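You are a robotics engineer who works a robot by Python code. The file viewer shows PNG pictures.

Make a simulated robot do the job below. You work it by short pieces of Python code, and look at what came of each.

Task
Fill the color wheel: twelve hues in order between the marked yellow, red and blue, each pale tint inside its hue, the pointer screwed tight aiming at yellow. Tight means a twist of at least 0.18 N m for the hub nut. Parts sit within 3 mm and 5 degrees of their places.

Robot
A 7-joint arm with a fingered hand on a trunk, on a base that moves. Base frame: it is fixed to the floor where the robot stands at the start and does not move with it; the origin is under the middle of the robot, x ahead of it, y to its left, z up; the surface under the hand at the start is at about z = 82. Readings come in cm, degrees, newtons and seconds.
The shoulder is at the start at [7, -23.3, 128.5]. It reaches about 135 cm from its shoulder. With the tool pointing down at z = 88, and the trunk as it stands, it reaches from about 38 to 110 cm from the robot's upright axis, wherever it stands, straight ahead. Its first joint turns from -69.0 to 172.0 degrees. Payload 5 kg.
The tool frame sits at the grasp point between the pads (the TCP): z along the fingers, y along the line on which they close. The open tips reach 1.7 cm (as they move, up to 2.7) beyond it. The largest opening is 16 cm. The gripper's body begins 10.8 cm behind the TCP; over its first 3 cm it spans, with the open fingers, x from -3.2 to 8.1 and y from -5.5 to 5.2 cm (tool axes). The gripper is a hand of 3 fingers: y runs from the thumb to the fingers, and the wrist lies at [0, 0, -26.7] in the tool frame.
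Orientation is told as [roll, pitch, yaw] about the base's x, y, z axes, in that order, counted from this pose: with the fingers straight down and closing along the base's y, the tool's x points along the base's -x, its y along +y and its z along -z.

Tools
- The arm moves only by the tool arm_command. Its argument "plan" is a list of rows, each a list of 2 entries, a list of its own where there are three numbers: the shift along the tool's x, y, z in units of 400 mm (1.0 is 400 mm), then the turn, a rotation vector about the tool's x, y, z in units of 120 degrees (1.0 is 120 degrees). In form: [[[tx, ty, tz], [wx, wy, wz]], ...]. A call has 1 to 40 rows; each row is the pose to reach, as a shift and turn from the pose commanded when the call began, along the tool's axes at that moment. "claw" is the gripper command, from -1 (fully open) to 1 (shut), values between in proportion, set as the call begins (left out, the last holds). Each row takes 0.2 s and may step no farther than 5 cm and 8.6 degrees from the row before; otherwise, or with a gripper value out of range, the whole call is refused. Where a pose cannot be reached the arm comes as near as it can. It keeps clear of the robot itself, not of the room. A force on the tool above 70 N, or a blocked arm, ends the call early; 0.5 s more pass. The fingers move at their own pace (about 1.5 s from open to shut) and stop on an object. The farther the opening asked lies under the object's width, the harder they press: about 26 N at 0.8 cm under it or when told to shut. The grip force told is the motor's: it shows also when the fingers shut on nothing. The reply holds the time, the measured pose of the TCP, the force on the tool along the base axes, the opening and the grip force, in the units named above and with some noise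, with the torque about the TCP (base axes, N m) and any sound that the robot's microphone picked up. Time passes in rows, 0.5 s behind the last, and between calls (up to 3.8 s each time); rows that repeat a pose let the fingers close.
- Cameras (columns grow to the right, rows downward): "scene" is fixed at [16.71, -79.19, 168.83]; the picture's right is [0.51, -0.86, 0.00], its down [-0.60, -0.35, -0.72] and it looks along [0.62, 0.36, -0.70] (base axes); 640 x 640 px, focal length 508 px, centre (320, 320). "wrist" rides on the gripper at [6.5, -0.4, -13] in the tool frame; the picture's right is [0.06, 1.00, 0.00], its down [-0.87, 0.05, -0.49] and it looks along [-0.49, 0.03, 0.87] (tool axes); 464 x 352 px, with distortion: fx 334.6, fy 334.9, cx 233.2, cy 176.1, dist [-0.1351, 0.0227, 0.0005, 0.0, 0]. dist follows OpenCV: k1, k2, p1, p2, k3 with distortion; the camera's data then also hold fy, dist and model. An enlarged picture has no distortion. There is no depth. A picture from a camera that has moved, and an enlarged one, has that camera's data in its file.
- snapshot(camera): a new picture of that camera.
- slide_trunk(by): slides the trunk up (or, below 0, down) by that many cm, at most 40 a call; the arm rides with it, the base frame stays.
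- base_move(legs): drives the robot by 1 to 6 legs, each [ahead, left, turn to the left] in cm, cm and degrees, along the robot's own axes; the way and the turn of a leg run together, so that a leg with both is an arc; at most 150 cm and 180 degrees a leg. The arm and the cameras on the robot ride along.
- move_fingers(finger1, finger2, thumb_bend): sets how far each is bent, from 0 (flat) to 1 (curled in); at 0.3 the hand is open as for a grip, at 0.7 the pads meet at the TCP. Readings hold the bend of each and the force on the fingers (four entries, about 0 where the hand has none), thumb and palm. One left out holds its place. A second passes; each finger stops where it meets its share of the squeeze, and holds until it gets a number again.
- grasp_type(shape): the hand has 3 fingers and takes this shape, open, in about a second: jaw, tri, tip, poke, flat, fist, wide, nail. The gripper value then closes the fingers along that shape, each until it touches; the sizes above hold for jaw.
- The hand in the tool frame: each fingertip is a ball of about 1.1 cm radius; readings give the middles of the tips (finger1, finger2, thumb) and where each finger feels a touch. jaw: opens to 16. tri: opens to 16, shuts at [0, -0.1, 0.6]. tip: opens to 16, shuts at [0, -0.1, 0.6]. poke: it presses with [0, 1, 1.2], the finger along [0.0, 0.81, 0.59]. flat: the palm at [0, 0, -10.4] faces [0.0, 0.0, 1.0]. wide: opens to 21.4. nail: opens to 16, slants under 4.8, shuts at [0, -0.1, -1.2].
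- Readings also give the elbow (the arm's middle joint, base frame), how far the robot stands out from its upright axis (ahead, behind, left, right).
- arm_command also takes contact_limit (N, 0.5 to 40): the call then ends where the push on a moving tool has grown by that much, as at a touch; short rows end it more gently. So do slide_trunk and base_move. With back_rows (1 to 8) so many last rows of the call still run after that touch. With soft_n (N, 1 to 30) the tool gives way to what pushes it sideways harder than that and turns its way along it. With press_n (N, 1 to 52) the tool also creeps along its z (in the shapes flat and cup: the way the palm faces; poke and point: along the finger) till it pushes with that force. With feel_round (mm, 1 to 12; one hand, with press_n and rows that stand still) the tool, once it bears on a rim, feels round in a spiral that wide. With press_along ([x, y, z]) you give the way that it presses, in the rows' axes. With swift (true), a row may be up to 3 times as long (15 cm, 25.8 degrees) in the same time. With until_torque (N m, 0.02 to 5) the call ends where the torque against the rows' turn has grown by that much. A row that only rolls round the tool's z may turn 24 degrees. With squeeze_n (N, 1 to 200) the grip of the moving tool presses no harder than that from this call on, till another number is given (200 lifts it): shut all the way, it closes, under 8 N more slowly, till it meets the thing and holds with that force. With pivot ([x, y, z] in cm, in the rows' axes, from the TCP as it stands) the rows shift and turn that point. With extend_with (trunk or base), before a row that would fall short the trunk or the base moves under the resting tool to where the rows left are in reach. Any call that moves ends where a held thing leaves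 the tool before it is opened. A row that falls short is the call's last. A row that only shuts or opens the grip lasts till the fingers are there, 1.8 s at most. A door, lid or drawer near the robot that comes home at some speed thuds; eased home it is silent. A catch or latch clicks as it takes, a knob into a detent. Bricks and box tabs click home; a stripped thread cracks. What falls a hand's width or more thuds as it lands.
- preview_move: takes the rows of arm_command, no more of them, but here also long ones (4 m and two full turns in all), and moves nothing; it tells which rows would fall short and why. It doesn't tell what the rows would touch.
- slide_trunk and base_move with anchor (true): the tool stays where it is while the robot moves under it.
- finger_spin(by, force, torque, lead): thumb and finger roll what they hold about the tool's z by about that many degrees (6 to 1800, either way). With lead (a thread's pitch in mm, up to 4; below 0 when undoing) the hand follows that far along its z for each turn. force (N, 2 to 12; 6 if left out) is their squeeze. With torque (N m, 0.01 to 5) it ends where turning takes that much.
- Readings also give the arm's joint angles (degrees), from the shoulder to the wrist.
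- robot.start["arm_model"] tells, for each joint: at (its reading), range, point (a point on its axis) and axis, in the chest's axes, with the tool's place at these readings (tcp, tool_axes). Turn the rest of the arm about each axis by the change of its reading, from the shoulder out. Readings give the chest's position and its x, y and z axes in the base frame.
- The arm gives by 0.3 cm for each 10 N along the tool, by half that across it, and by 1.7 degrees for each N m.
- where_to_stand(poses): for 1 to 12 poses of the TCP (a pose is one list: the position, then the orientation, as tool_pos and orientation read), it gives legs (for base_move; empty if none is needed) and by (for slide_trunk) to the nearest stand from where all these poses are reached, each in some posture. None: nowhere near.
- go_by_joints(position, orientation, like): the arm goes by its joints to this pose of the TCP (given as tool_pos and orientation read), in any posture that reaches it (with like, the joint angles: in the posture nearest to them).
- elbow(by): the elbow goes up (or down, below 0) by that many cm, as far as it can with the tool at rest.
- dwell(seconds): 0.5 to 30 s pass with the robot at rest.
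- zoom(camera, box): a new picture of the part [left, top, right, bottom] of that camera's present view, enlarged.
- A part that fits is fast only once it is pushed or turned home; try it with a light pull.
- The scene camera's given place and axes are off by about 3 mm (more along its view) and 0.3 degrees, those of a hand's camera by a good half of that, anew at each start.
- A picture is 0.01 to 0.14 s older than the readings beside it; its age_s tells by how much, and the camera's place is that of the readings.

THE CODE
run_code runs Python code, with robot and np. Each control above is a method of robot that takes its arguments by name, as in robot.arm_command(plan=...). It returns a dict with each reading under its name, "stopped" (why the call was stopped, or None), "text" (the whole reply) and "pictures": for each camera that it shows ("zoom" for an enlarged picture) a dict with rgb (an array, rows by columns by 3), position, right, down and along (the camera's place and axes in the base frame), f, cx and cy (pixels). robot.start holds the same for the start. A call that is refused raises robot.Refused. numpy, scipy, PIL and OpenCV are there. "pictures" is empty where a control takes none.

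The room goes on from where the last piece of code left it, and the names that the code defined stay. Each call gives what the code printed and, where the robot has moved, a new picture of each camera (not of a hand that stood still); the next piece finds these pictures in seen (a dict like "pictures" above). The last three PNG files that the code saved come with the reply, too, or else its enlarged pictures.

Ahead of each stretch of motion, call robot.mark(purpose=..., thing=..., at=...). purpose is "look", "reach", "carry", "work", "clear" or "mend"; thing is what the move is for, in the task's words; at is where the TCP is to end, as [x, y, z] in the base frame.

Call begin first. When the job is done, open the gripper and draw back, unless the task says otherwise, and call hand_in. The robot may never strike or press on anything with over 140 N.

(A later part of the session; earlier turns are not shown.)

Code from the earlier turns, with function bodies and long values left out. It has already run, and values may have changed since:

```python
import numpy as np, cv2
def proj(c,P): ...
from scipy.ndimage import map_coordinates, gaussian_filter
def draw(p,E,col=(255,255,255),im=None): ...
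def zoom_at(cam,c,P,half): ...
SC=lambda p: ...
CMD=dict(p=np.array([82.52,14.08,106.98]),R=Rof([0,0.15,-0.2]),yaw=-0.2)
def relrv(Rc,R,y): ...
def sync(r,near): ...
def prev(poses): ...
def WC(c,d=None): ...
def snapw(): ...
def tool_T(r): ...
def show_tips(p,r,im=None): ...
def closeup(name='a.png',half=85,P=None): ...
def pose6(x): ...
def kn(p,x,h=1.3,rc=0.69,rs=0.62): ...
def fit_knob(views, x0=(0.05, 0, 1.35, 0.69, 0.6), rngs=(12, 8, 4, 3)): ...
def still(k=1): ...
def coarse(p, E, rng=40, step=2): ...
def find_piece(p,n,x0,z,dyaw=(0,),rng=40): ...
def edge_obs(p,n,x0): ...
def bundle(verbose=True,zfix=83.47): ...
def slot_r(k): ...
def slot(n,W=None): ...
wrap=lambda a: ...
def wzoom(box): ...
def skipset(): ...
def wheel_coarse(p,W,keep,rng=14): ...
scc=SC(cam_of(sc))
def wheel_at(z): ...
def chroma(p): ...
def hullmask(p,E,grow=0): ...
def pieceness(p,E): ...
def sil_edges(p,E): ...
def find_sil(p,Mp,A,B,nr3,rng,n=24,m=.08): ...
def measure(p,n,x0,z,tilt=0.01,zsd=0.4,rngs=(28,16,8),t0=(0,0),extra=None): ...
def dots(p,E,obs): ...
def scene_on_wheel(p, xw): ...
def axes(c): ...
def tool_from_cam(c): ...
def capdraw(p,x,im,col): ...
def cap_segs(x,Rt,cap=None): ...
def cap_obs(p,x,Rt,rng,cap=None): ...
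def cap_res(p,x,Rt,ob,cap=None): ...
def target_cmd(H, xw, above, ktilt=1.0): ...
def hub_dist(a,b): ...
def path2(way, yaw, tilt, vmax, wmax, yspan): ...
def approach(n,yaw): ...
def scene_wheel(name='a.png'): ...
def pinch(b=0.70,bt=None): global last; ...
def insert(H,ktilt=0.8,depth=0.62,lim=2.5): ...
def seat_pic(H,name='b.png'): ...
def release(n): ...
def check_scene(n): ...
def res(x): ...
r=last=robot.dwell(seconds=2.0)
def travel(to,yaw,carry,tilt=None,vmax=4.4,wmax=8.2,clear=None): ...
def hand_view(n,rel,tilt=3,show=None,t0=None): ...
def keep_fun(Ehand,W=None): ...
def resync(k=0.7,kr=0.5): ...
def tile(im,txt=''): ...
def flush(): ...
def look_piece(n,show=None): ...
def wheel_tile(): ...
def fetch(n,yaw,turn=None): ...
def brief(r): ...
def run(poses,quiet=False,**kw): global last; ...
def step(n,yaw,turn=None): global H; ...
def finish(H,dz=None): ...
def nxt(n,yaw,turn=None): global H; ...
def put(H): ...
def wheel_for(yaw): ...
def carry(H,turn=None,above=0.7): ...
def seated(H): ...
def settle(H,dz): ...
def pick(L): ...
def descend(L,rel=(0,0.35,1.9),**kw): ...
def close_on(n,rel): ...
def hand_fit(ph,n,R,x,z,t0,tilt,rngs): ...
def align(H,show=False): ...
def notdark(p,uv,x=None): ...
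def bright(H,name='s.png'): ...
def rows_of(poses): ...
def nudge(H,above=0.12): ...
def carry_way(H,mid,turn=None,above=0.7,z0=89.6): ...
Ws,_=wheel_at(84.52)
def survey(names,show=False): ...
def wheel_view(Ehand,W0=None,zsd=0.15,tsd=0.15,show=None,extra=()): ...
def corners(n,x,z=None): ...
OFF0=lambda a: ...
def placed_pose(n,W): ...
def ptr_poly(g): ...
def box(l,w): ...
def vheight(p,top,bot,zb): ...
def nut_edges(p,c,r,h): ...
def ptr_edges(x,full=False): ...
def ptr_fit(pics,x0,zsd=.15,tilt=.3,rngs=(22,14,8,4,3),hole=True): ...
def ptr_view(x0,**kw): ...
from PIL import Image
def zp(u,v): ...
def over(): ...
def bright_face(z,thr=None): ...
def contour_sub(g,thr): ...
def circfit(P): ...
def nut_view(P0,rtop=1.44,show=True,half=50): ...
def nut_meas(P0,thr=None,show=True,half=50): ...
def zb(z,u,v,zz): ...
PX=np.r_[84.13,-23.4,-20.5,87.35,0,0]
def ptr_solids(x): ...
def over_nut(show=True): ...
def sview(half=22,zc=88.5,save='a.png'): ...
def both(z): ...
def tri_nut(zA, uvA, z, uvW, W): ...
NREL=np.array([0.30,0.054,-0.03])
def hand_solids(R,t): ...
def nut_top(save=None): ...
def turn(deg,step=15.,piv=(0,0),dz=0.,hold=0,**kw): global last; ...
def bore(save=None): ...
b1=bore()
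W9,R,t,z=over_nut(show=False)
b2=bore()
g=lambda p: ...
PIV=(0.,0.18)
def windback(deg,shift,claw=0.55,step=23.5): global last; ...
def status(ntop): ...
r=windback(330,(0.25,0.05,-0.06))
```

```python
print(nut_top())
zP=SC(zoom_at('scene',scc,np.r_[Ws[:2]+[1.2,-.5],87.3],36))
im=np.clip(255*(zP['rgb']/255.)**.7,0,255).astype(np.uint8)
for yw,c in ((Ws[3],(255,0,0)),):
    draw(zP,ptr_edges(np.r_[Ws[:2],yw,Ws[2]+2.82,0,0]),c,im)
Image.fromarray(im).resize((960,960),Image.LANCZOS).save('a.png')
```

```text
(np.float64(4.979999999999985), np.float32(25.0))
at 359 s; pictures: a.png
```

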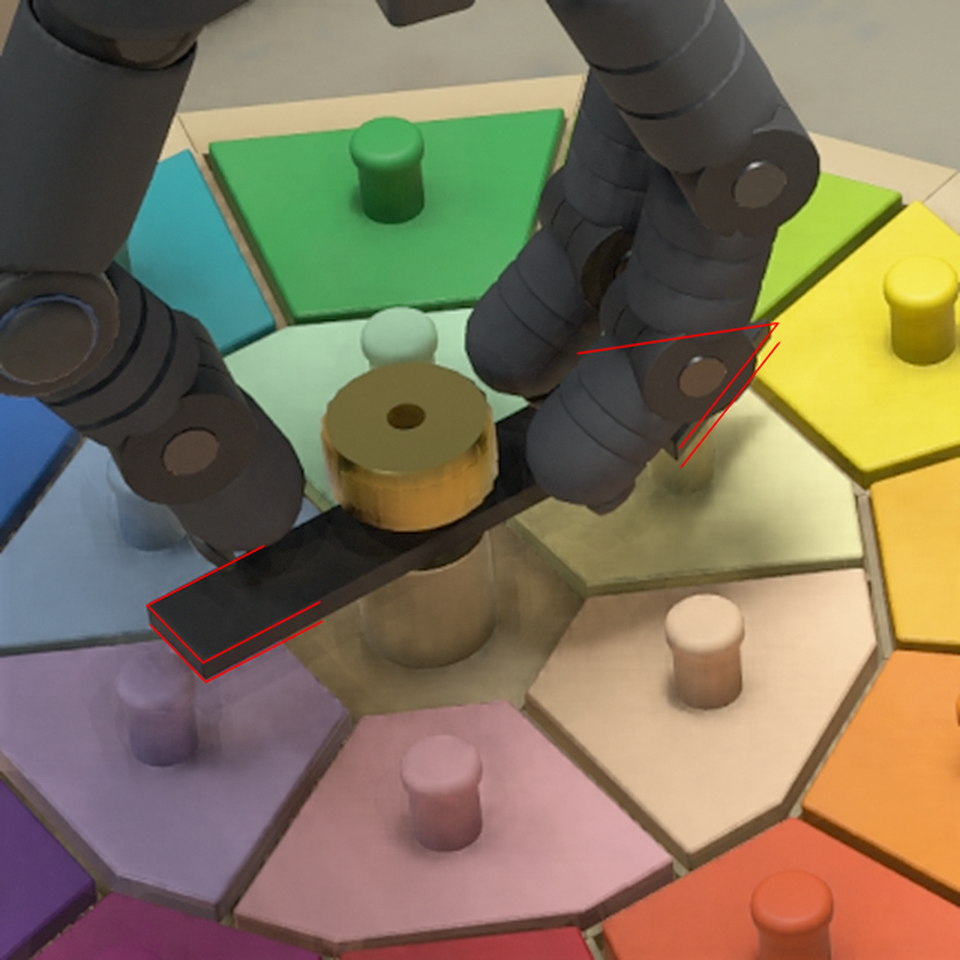

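```python
def stroke(deg=332,step=20.,sq=6,tq=0.08,close=True,soft=2.0):
    global last
    n=int(np.ceil(abs(deg)/step))
    for N in range(n,n+6):
        i=np.arange(N)+.5;w=np.minimum(1,np.minimum(i,N-i)/1.3+.1)
        if (abs(deg)*w/w.sum()).max()<=step: break
    f=np.cumsum(w)/w.sum()
    plan=([[[0,0,0],[0,0,0]]]*2 if close else [])+[[[0,0,0],[0,0,float(deg*a/120)]] for a in f]
    j0=last['joint angles'][6];y0=CMD['yaw']
    r=robot.arm_command(plan=plan,claw=1.0,squeeze_n=sq,pivot=[PIV[0],PIV[1],0.],soft_n=soft,until_torque=tq);last=r
    sync(r,69.5-r['joint angles'][6]);brief(r)
    print('  ',r['stopped'],'turned',round(y0-CMD['yaw'],1),'moment',r['moment'],'ff',r['finger forces'],'gap',r['finger_gap'],r['orientation'],r.get('touch'),r.get('sound'),r["joints allow a turn about the tool's z of"])
    return r
r=stroke()
S2=status(4.88)
```

```text
t 365.4 pos [84.0, -23.25, 89.42] F [-2.6, 0.2, -0.3] q [ 93.  45. -97. 112. -85.  -0. 164.] stop 
   None turned 332.2 moment [0.0, 0.04, 0.03] ff [2.0, 2.6, 0.0, 0.0, 6.2, 0.1] gap 2.03 [0.0, -0.1, -97.0] [[1.03, 1.22, 0.61], [-1.11, 1.28, 0.68], [0.01, -1.37, 0.52]] None [0.0, -340.0]
wheel [ 84.09 -23.37  84.4  -21.44  -0.01  -0.1 ] tool-wheel z 5.03 nut in tool (kinematic) [-0.04  0.19  0.15]
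at 365 s; pictures: scene, wrist, a.png
```

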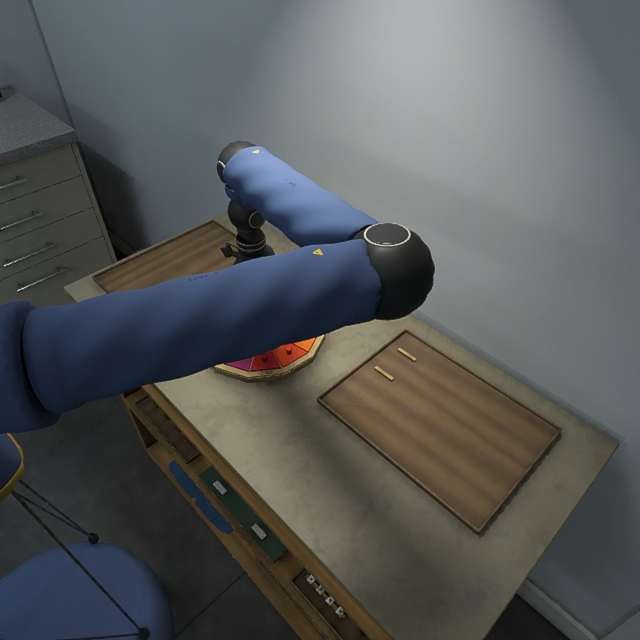

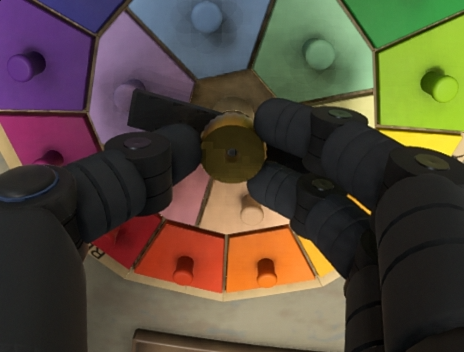

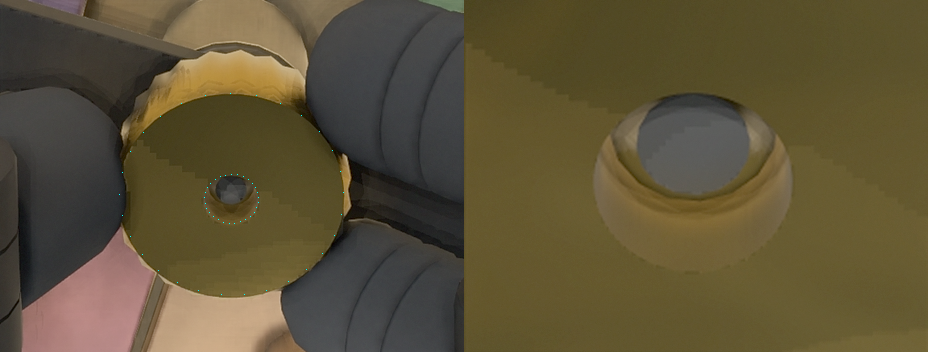

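```python
def cycle(S,ntop,zt=5.06,back=330,**kw):
    sh=(float(np.clip(S['rel'][0],-.15,.15))*.8,float(np.clip(S['rel'][1]-.18,-.15,.15))*.8,float((S['t'][2]-S['W'][2])-zt))
    windback(back,sh);print('nut top (scene)',nut_top())
    zP=SC(zoom_at('scene',scc,np.r_[Ws[:2]+[1.2,-.5],87.3],36));im=np.clip(255*(zP['rgb']/255.)**.7,0,255).astype(np.uint8)
    draw(zP,ptr_edges(np.r_[Ws[:2],Ws[3],Ws[2]+2.82,0,0]),(255,0,0),im)
    S_=status(ntop)
    if np.hypot(S_['rel'][0],S_['rel'][1]-.18)>.2 or abs(S_['t'][2]-S_['W'][2]-zt)>.15: print('off centre');return S_
    stroke(back,**kw);S_=status(ntop-.09)
    Image.fromarray(im[100:540]).save('b.png')
    return S_
S3=cycle(S2,4.89)
```

```text
t 370.5 pos [84.08, -23.28, 89.52] F [0.5, -0.9, -0.3] q [ 116.   38. -130.  114.  -61.    9. -162.] stop 
   None gap 3.55 yaw 233.5 [-0.2, 0.1, -126.5] [64.0, -55.23, 145.75] [330.0, -10.0] None
nut top (scene) (np.float64(4.889999999999987), np.float32(25.0))
wheel [ 84.06 -23.12  84.52 -21.23   0.08   0.02] tool-wheel z 5.1 nut in tool (kinematic) [0.04 0.1  0.21]
t 377.0 pos [83.96, -23.41, 89.33] F [-2.6, 0.7, -0.5] q [ 93.  45. -97. 112. -85.  -0. 164.] stop 
   None turned 330.7 moment [-0.03, -0.01, 0.03] ff [3.5, 2.4, 0.1, 0.0, 7.6, 0.0] gap 1.88 [-0.1, -0.1, -97.2] [[1.06, 1.34, 0.61], [-0.94, 1.3, 0.64], [0.01, -1.19, 0.48]] None [0.0, -340.0]
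wheel [ 83.97 -23.22  84.52 -21.28   0.04  -0.02] tool-wheel z 5.05 nut in tool (kinematic) [0.05 0.22 0.25]
at 377 s; pictures: scene, wrist, a.png, b.png
```

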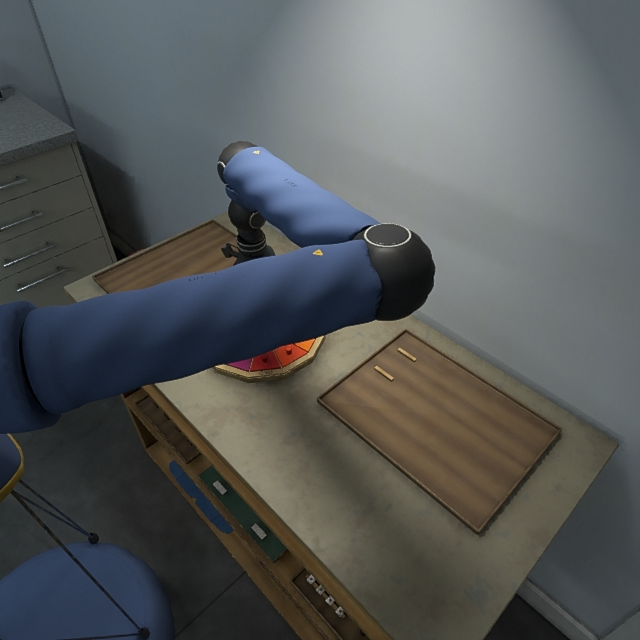

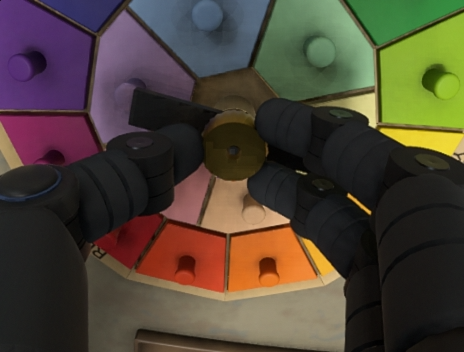

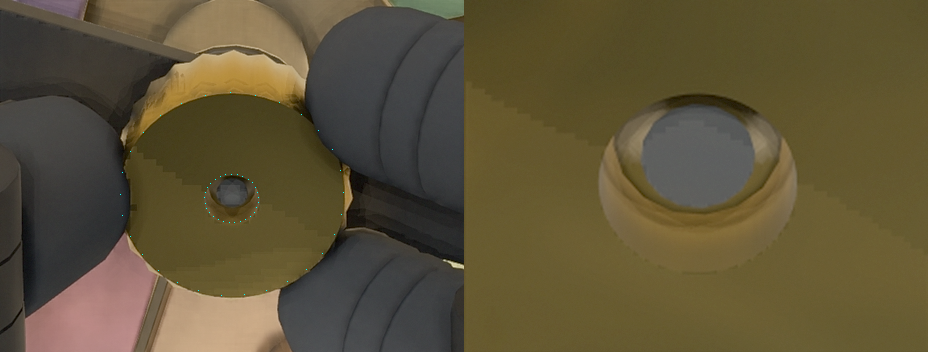

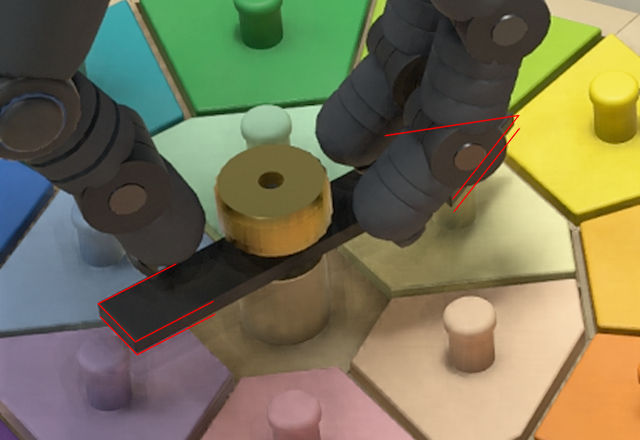

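```python
S4=cycle(S3,4.80,zt=5.02,step=18.)
```

```text
t 382.1 pos [84.2, -23.12, 89.31] F [-0.2, 0.4, -0.2] q [ 116.   37. -130.  114.  -60.    9. -161.] stop 
   None gap 3.68 yaw 233.3 [0.1, 0.2, -126.7] [63.76, -55.16, 145.95] [330.0, -10.0] None
nut top (scene) (np.float64(4.809999999999989), np.float32(25.0))
wheel [ 83.92 -23.12  84.45 -21.24   0.06   0.02] tool-wheel z 5.04 nut in tool (kinematic) [-0.1   0.12  0.24]
t 388.6 pos [84.07, -23.27, 89.29] F [1.0, 1.2, 0.3] q [ 93.  45. -97. 112. -84.   0. 164.] stop 
   None turned 330.6 moment [-0.01, -0.01, 0.04] ff [4.6, 3.0, 0.1, 0.1, 5.2, 0.1] gap 2.07 [-0.2, 0.2, -97.3] [[1.0, 1.18, 0.61], [-0.92, 1.32, 0.61], [0.09, -1.35, 0.43]] None [0.0, -340.0]
wheel [ 83.97 -23.22  84.37 -21.4    0.08  -0.04] tool-wheel z 5.0 nut in tool (kinematic) [-0.03  0.17  0.29]
at 389 s; pictures: scene, wrist, a.png, b.png
```

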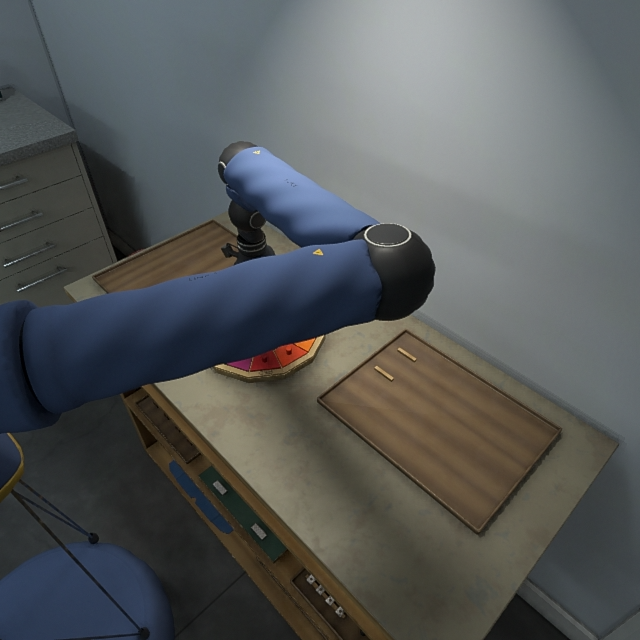

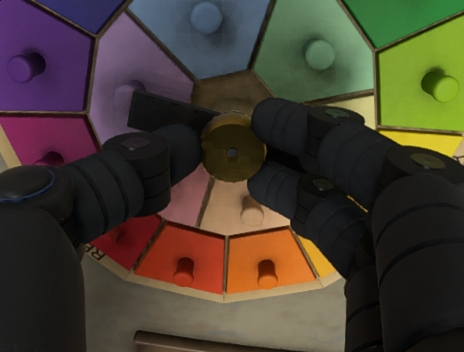

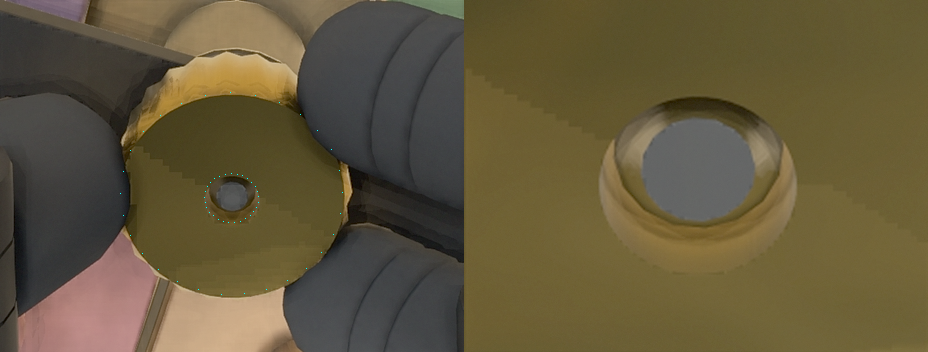

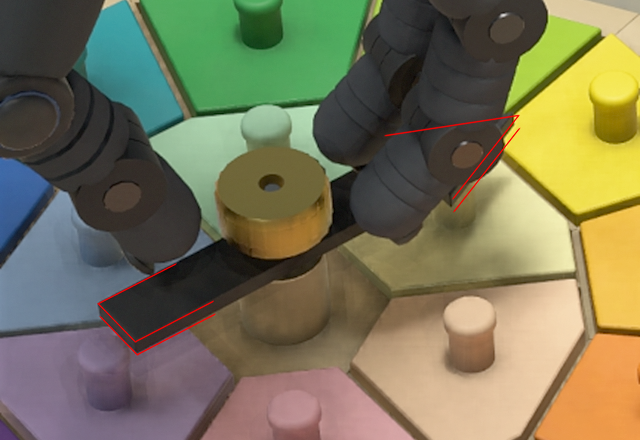

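```python
S5=cycle(S4,4.72,zt=5.0,step=13.,tq=0.07)
```

```text
t 393.7 pos [84.1, -23.32, 89.33] F [0.5, 0.5, 0.1] q [ 116.   38. -130.  114.  -60.    9. -161.] stop 
   None gap 3.49 yaw 233.2 [-0.1, 0.2, -126.8] [64.1, -55.29, 146.05] [330.0, -10.0] None
nut top (scene) (np.float64(4.73999999999999), np.float32(25.0))
wheel [ 84.08 -23.17  84.35 -21.2    0.06  -0.01] tool-wheel z 5.02 nut in tool (kinematic) [0.09 0.1  0.3 ]
t 400.8 pos [83.95, -23.1, 89.4] F [-0.2, 0.3, 0.1] q [ 93.  45. -97. 112. -84.  -0. 164.] stop 
   None turned 329.9 moment [-0.02, -0.03, 0.05] ff [4.8, 4.3, 0.1, 0.1, 5.9, 0.0] gap 1.92 [0.1, 0.0, -96.7] [[0.9, 1.23, 0.78], [-0.88, 1.36, 0.6], [0.04, -1.28, 0.54]] None [0.0, -340.0]
wheel [ 84.03 -23.24  84.39 -21.34   0.05  -0.03] tool-wheel z 5.01 nut in tool (kinematic) [-0.08  0.23  0.38]
at 401 s; pictures: scene, wrist, a.png, b.png
```

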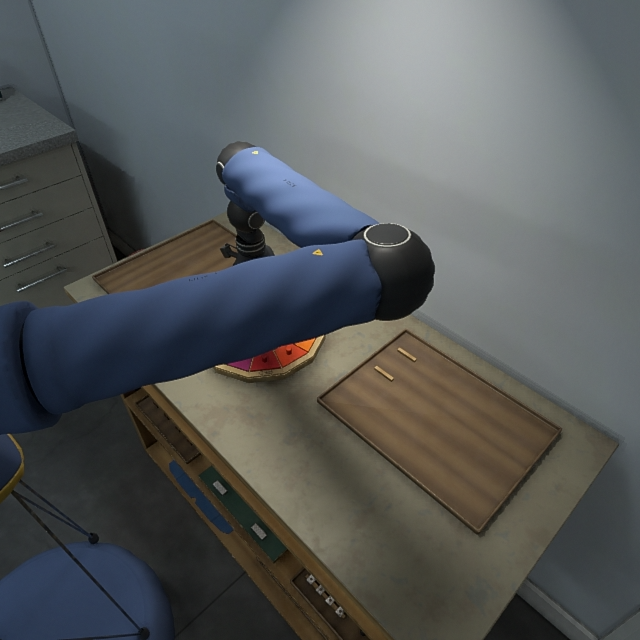

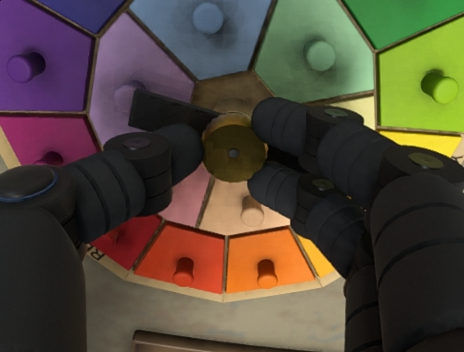

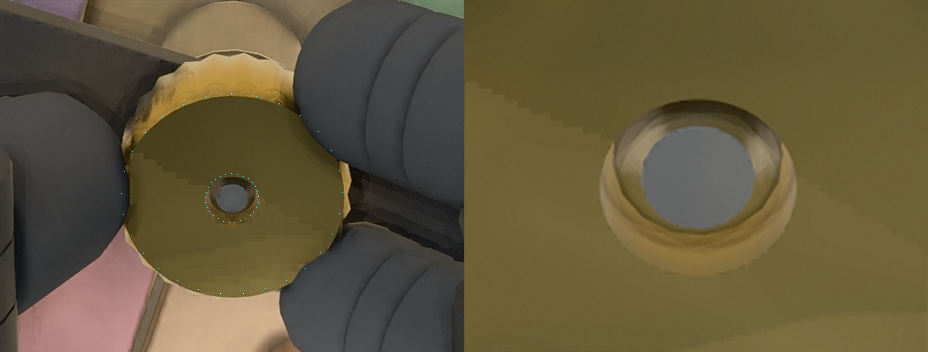

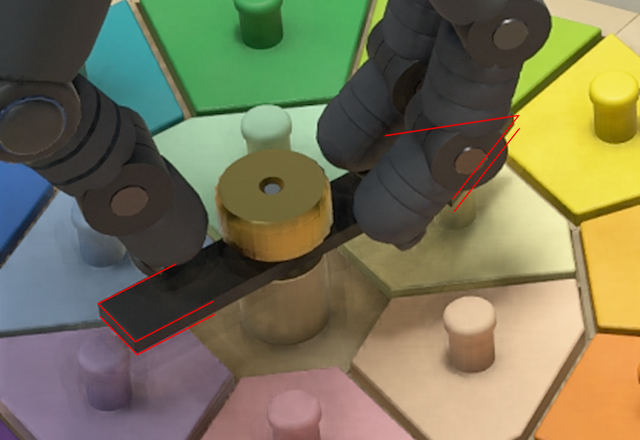

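```python
S=S5;zt=4.86
sh=(float(np.clip(S['rel'][0],-.15,.15))*.5,float(np.clip(S['rel'][1]-.18,-.15,.15))*.3,float((S['t'][2]-S['W'][2])-zt)-0.02)
print(sh)
windback(325,sh);print('nut top (scene)',nut_top())
def ptr_pic(save='b.png'):
    zP=SC(zoom_at('scene',scc,np.r_[Ws[:2]+[1.2,-.5],87.3],36));im=np.clip(255*(zP['rgb']/255.)**.7,0,255).astype(np.uint8)
    draw(zP,ptr_edges(np.r_[Ws[:2],Ws[3],Ws[2]+2.82,0,0]),(255,0,0),im)
    Image.fromarray(im[100:540]).resize((960,660),Image.LANCZOS).save(save);return zP
S6=status(4.67);zP=ptr_pic()
```

```text
(-0.0397848902889422, 0.014851399615784982, 0.1307680195388863)
t 405.8 pos [83.92, -23.2, 89.21] F [1.2, -0.2, -0.1] q [ 115.   38. -130.  114.  -61.    8. -156.] stop 
   None gap 3.59 yaw 228.1 [0.0, 0.0, -131.9] [63.93, -55.39, 145.36] [330.0, -20.0] None
nut top (scene) (np.float64(4.699999999999991), np.float32(25.0))
wheel [ 84.03 -23.06  84.45 -21.3    0.06   0.  ] tool-wheel z 4.83 nut in tool (kinematic) [0.03 0.28 0.16]
at 406 s; pictures: scene, wrist, a.png, b.png
```

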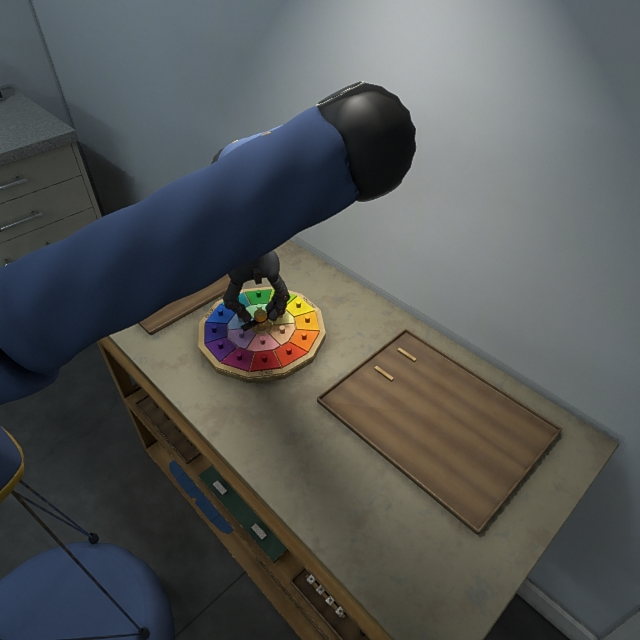

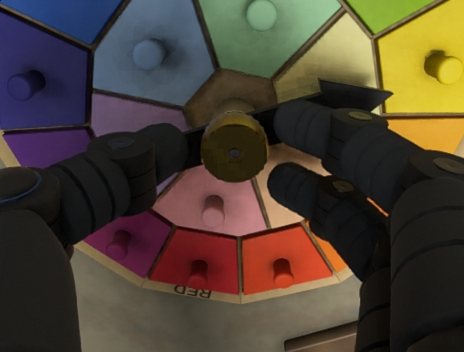

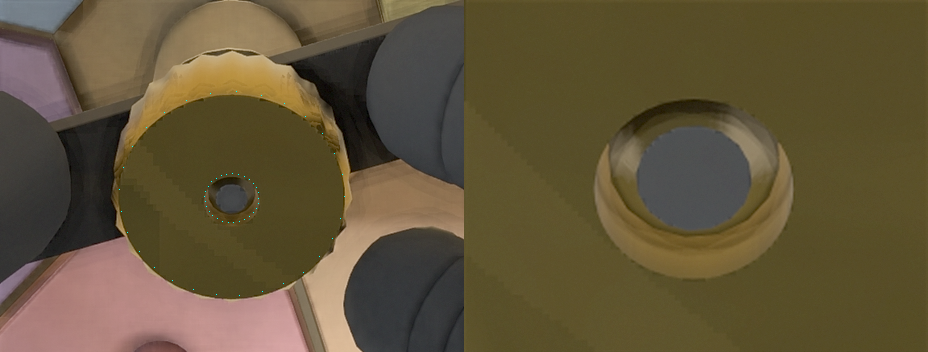

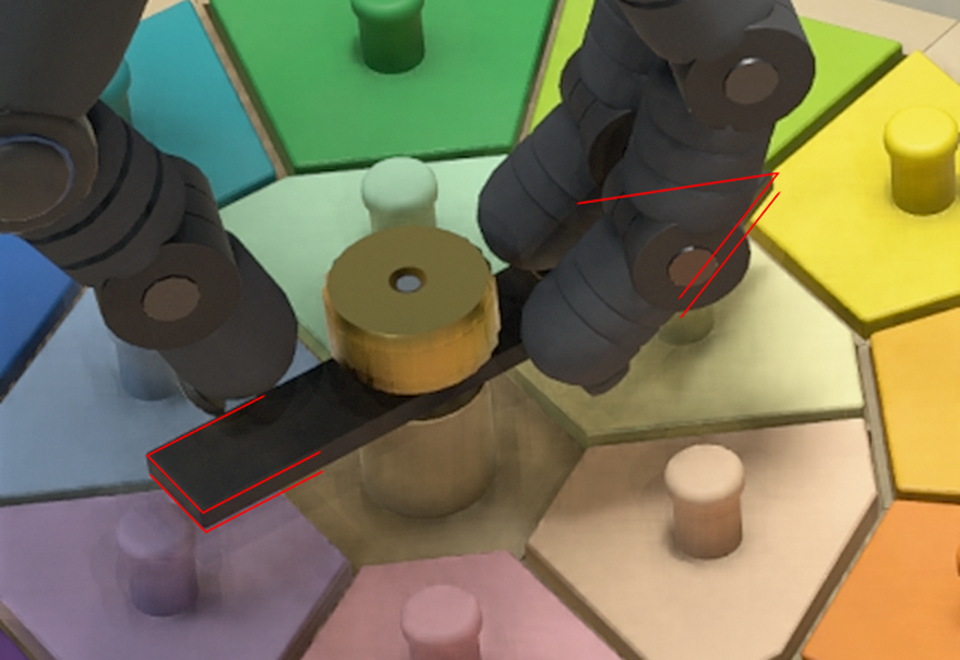

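```python
r=robot.arm_command(plan=[[[0,0.06/40,0],[0,0,0]]]*3,claw=1.0,squeeze_n=14,soft_n=1.5);last=r;sync(r,69.5-r['joint angles'][6]);brief(r)
print(r['moment'],r['finger forces'],r['finger_gap'],r.get('touch'),r.get('mean force'))
def tighten(deg,step,tq,**kw):
    global last
    n=int(np.ceil(deg/step));y0=CMD['yaw']
    plan=[[[0,0,0],[0,0,float(deg*(i+1)/n/120)]] for i in range(n)]
    r=robot.arm_command(plan=plan,pivot=[PIV[0],PIV[1],0.],until_torque=tq,**kw);last=r
    sync(r,69.5-r['joint angles'][6]);brief(r)
    print('  ',r['stopped'],'turned',round(y0-CMD['yaw'],1),'moment',r['moment'],'ff',r['finger forces'],'gap',r['finger_gap'],r['orientation'],r.get('touch'),[l for l in r['text'].split('\n') if l.split(':')[0] not in robot.start and not l.startswith(('joints allow','touch'))])
    return r
S7=status(4.67)
r=tighten(90,4.5,0.14)
S8=status(4.67);zP=ptr_pic()
Image.fromarray(np.hstack([g(S7['z']),g(S8['z']),g(S8['b'])])).save('a.png')
```

```text
t 407.3 pos [83.97, -23.19, 89.21] F [0.8, 0.5, 0.5] q [ 115.   38. -130.  114.  -61.    8. -156.] stop 
[0.02, 0.04, 0.01] [4.1, 4.0, 0.1, 0.1, 8.9, 0.0] 2.09 [[0.9, 1.43, 0.6], [-0.91, 1.24, 0.62], [-0.15, -1.26, 0.54]] [0.43, 1.18, 0.25]
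wheel [ 84.07 -23.16  84.46 -21.25   0.08   0.01] tool-wheel z 4.84 nut in tool (kinematic) [-0.01  0.25  0.17]
t 408.9 pos [84.01, -23.03, 89.25] F [-0.8, 1.5, -0.1] q [ 114.   38. -128.  114.  -62.    8. -142.] stop stopped in row 4: the torque grew by the amount as
   stopped in row 4: the torque grew by the amount asked; the commanded pose is now the measured one turned 14.8 moment [-0.01, 0.03, 0.08] ff [7.0, 7.4, 0.0, 0.1, 13.1, 0.0] gap 2.0 [-0.2, 0.0, -146.8] [[0.97, 1.48, 0.6], [-1.15, 1.19, 0.61], [-0.2, -1.23, 0.51]] ['stopped in row 4: the torque grew by the amount asked; the commanded pose is now the measured one']
wheel [ 84.22 -22.98  84.39 -21.18   0.03   0.03] tool-wheel z 4.87 nut in tool (kinematic) [-0.09  0.25  0.2 ]
at 409 s; pictures: scene, wrist, b.png, a.png
```

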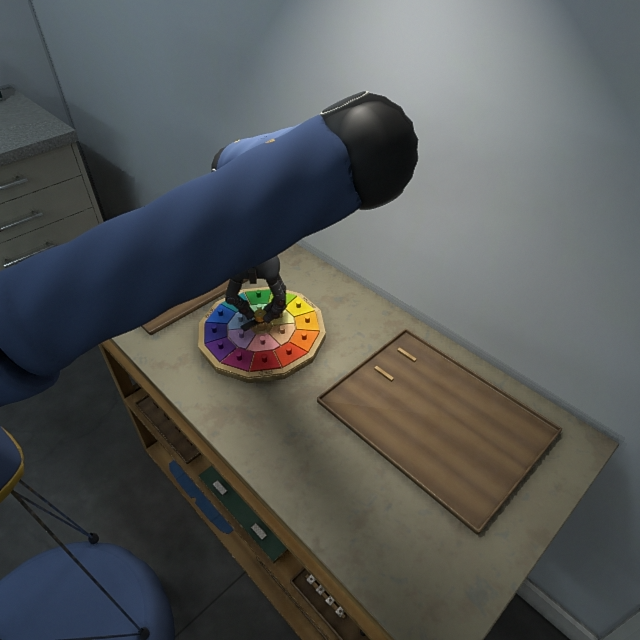

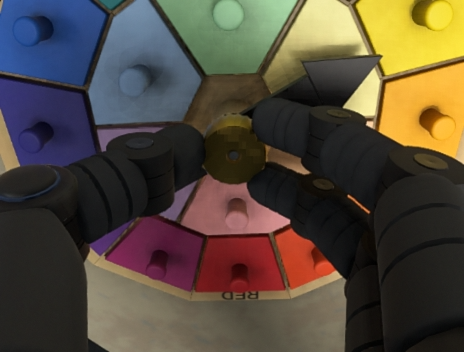

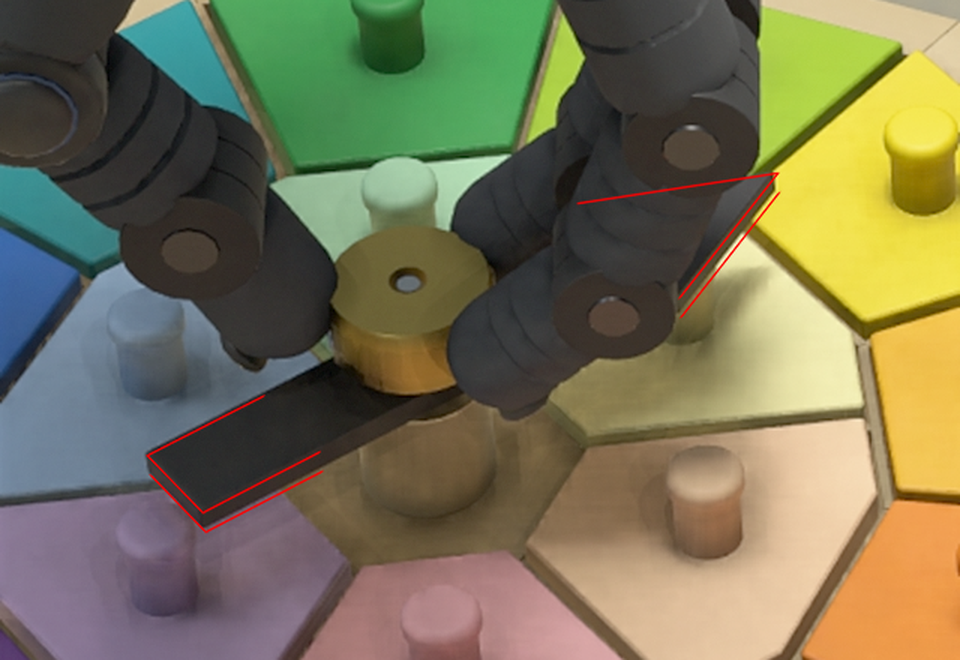

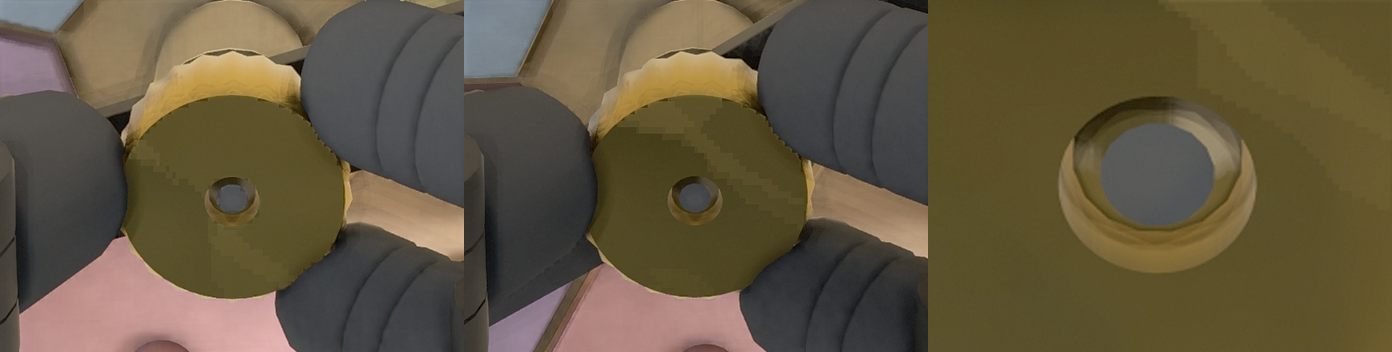

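```python
ms=[snapw()[1].get('moment') for i in range(4)];print(ms)
def knurl(S,ntop=4.68,save=None):
    """phase of the knurl in the wheel's frame, from the silhouette of its foot"""
    z=S['z'];W=S['W'];R=S['R'];az=np.degrees(np.arctan2(R[1,0],R[0,0]))
    A=np.radians(az+np.arange(-42,42,.5));rr=np.arange(1.25,1.75,.005)
    P=np.stack([W[0]+rr[None]*np.cos(A)[:,None],W[1]+rr[None]*np.sin(A)[:,None],np.full((len(A),len(rr)),W[2]+ntop-1.38)],-1)
    u=proj(z,P).astype(np.float32);im=cv2.remap(z['rgb'],u[...,0]-.5,u[...,1]-.5,cv2.INTER_CUBIC).astype(np.float32)
    gm=np.linalg.norm(np.diff(cv2.GaussianBlur(im,(0,0),2.),axis=1),axis=2);e=rr[gm[:,15:-15].argmax(1)+15]
    from scipy.ndimage import median_filter
    e=median_filter(e,5);Ad=np.degrees(A);e=e-np.polyval(np.polyfit(Ad-az,e,3),Ad-az);e=e.clip(-.04,.04);out=[]
    for n in (20,22,24):
        c=(e*np.exp(1j*n*A)).mean();out.append((n,round(abs(c),4),round((np.degrees(np.angle(c))/n)%(360/n),1)))
    return out,np.clip(255*(im.clip(0,255)/255)**.7,0,255).astype(np.uint8).transpose(1,0,2)[::-1]
ims=[]
for S_ in (S6,S7,S8):
    o,im=knurl(S_);print(o);ims.append(im)
Image.fromarray(np.hstack(ims)).resize((1512,300)).save('a.png')
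```

```text
[None, None, None, None]
[(20, np.float64(0.0034), np.float64(0.2)), (22, np.float64(0.0045), np.float64(3.7)), (24, np.float64(0.0051), np.float64(5.3))]
[(20, np.float64(0.0078), np.float64(17.0)), (22, np.float64(0.0065), np.float64(2.4)), (24, np.float64(0.0048), np.float64(4.3))]
[(20, np.float64(0.008), np.float64(8.4)), (22, np.float64(0.0071), np.float64(11.2)), (24, np.float64(0.0062), np.float64(0.2))]
at 409 s; pictures: a.png
```

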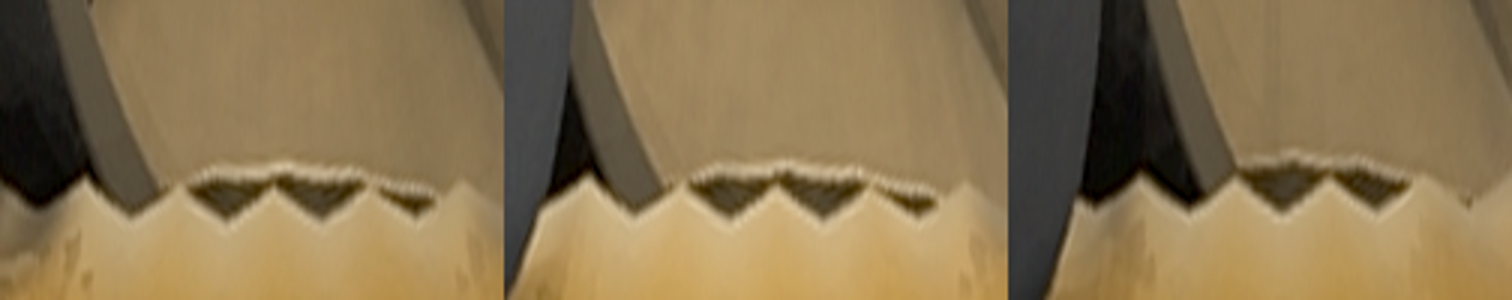

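```python
r=robot.arm_command(plan=[[[0,0,0],[0,0,0]]]*3,claw=1.0,squeeze_n=25);last=r;brief(r)
print(r['moment'],r['finger forces'],r['grasp_force'],r['finger_gap'],r.get('touch'),r.get('mean force'))
S9=status(4.67);m0=max(0.,r['moment'][2]);ims=[knurl(S9)[1]]
if r['grasp_force']>16:
    r=tighten(42,3.5,round(0.25-m0,3))
S10=status(4.67);ims.append(knurl(S10)[1]);zP=ptr_pic()
Image.fromarray(np.vstack([np.hstack([g(S9['z']),g(S10['z'])]),cv2.resize(np.hstack(ims),(928,250))])).save('a.png')
```

```text
t 409.6 pos [84.0, -23.01, 89.22] F [0.1, 2.7, -0.5] q [ 114.   38. -128.  114.  -62.    8. -142.] stop 
[-0.01, 0.02, 0.04] [12.2, 12.6, 0.0, 0.1, 23.3, 0.0] 25.0 1.96 [[0.95, 1.39, 0.45], [-1.09, 1.34, 0.6], [-0.06, -1.27, 0.41]] [-1.03, 2.13, -0.09]
wheel [ 84.21 -22.98  84.4  -21.2    0.03   0.02] tool-wheel z 4.84 nut in tool (kinematic) [-0.1   0.27  0.17]
t 411.9 pos [84.09, -23.02, 89.25] F [0.7, 3.1, 0.3] q [ 113.   39. -126.  114.  -64.    8. -126.] stop stopped in row 6: the torque grew by the amount as
   stopped in row 6: the torque grew by the amount asked; the commanded pose is now the measured one turned 15.6 moment [0.0, 0.0, 0.14] ff [13.7, 12.2, 0.0, 0.0, 23.5, 0.1] gap 1.95 [-0.1, -0.2, -162.4] [[0.98, 1.41, 0.5], [-1.1, 1.31, 0.63], [0.0, -1.16, 0.41]] ['stopped in row 6: the torque grew by the amount asked; the commanded pose is now the measured one']
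wheel [ 84.05 -23.17  84.37 -21.28   0.04   0.04] tool-wheel z 4.86 nut in tool (kinematic) [-0.1   0.26  0.19]
at 412 s; pictures: scene, wrist, b.png, a.png
```

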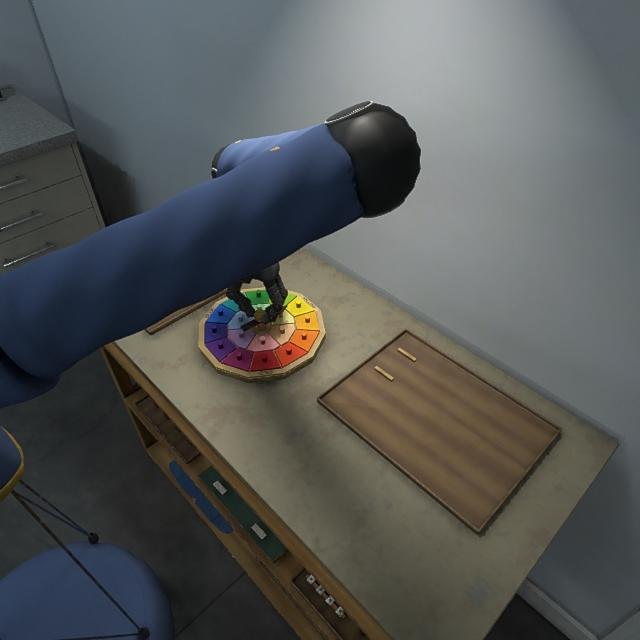

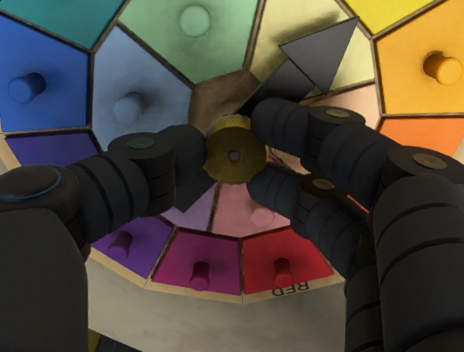

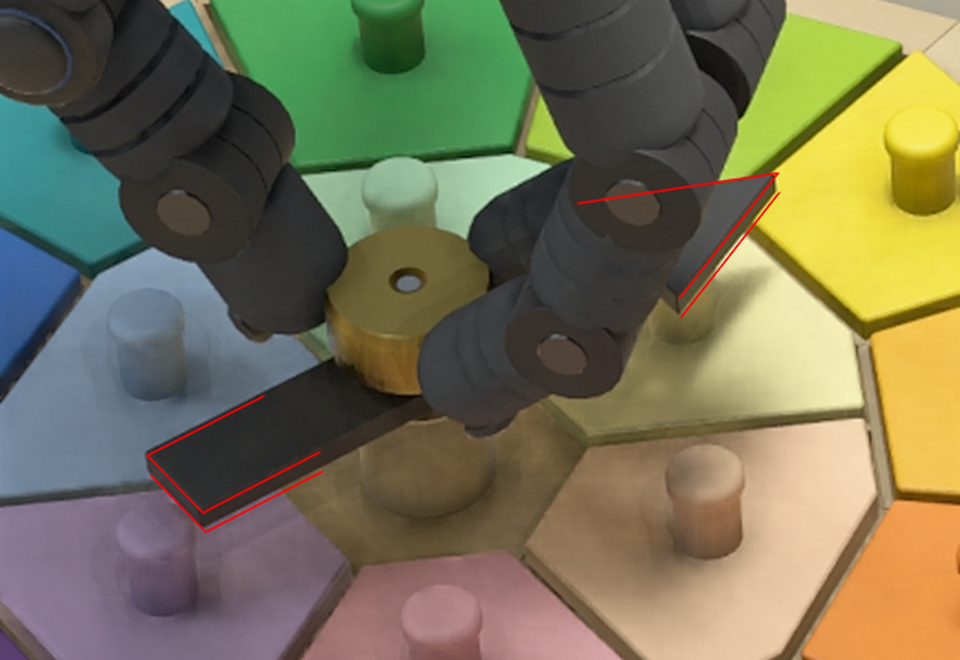

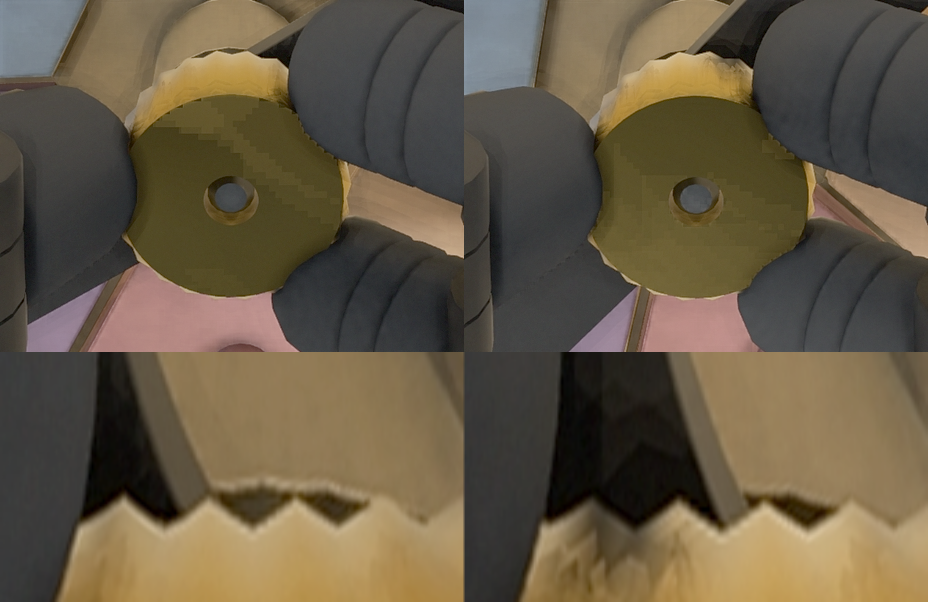

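```python
r=tighten(7.5,2.5,0.26)
S11=status(4.67);ims=[knurl(S10)[1],knurl(S11)[1]];zP=ptr_pic()
Image.fromarray(np.vstack([np.hstack([g(S10['z']),g(S11['z'])]),cv2.resize(np.hstack(ims),(928,250))])).save('a.png')
```

```text
t 412.8 pos [84.12, -23.04, 89.25] F [0.9, 3.6, -0.9] q [ 112.   39. -125.  114.  -65.    7. -120.] stop 
   None turned 7.0 moment [0.03, 0.01, 0.3] ff [15.3, 11.8, 0.0, 0.0, 24.3, 0.0] gap 1.95 [-0.1, 0.0, -169.4] [[1.02, 1.29, 0.52], [-1.08, 1.29, 0.6], [-0.07, -1.14, 0.48]] []
wheel [ 84.22 -23.01  84.47 -21.35  -0.02   0.06] tool-wheel z 4.87 nut in tool (kinematic) [-0.1   0.25  0.2 ]
at 413 s; pictures: scene, wrist, b.png, a.png
```

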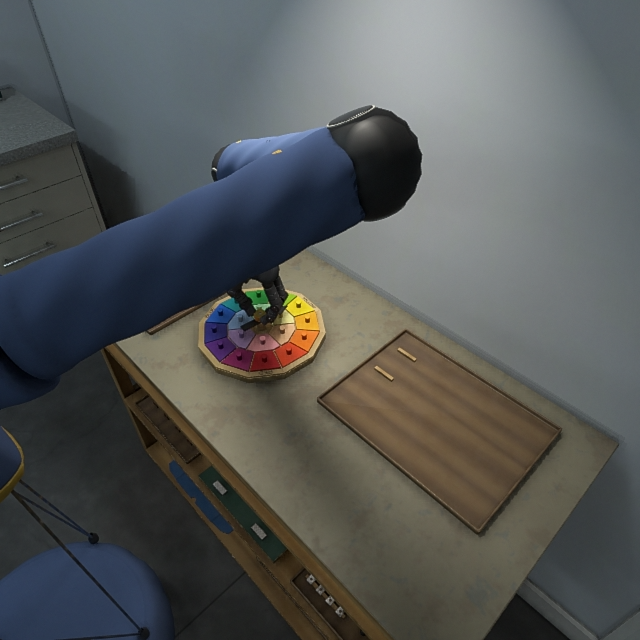

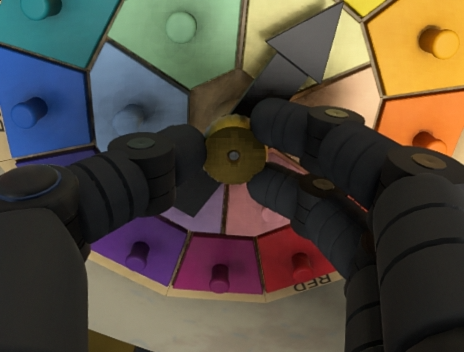

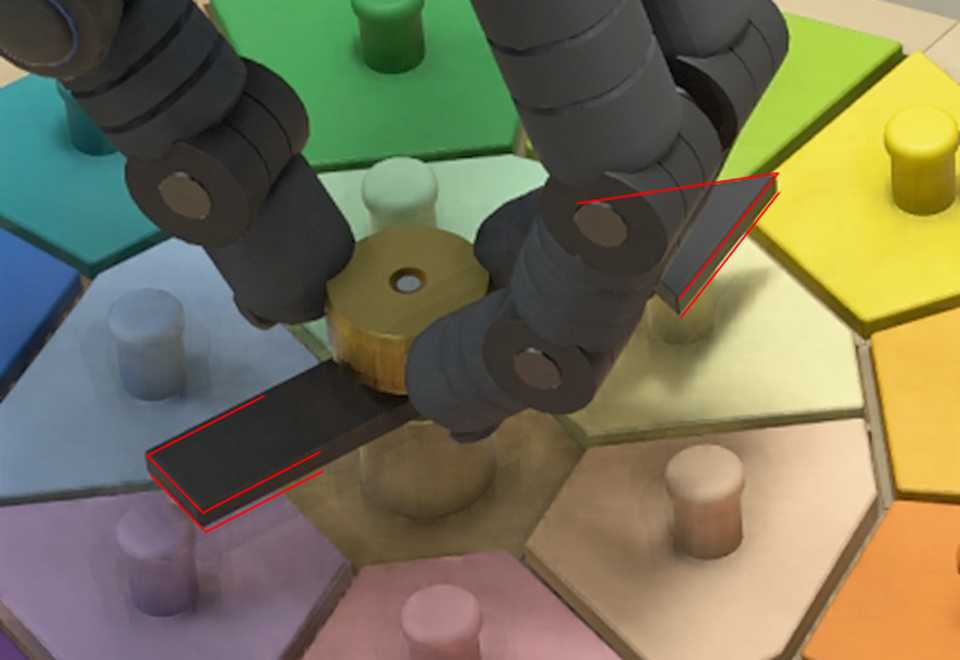

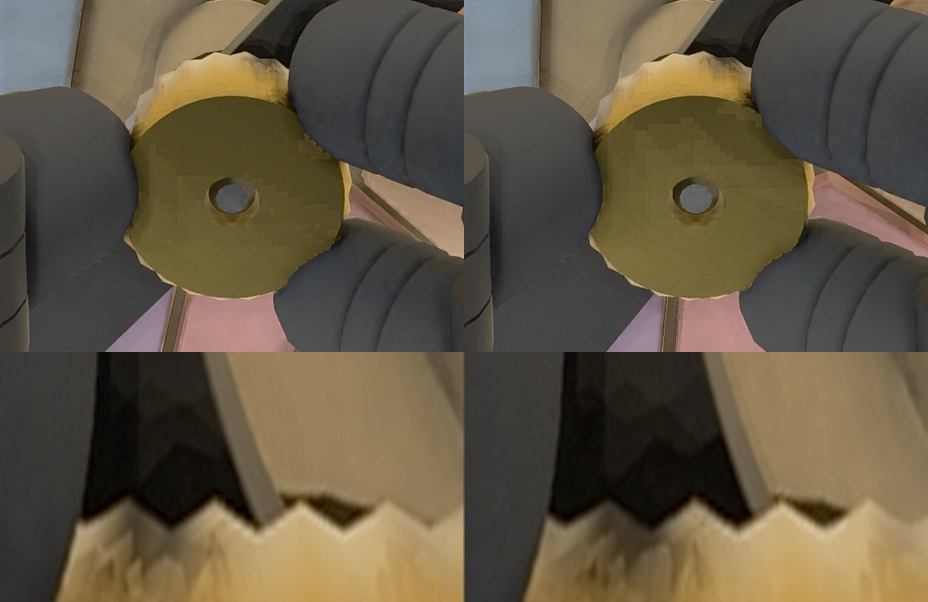

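```python
p0=CMD['p'].copy()
end=p0+np.array([-6,0,16.])
robot.mark(purpose='clear',thing='hub nut',at=[float(a) for a in end])
ps=still(3)+path2([p0+[0,0,6],end],CMD['yaw'],None,4.0,6,(0,1))
print(prev(ps))
r=run(ps[:6],claw=0.3,squeeze_n=200) if False else None
r=run(ps,claw=-0.2)
print(r['finger_gap'],r['joint angles'],r.get('sound'))
zz_=SC(robot.zoom(camera='scene',box=[192,262,332,402])['pictures']['zoom'])
Image.fromarray(zz_['rgb']).resize((900,900),Image.LANCZOS).save('a.png')
```

```text
every row is in reach
fingertips at the last pose, as now bent (base frame): [[79.9, -24.4, 104.6], [76.9, -25.0, 104.5], [77.7, -20.8, 104.6]]
t 417.0 pos [78.07, -23.0, 105.29] F [-0.9, 0.1, 0.7] q [ 125.   43. -119.  123.  -73.   19. -114.] stop 
9.43 [125.4, 42.9, -119.3, 123.0, -73.0, 18.7, -113.7] None
at 417 s; pictures: scene, wrist, a.png
```

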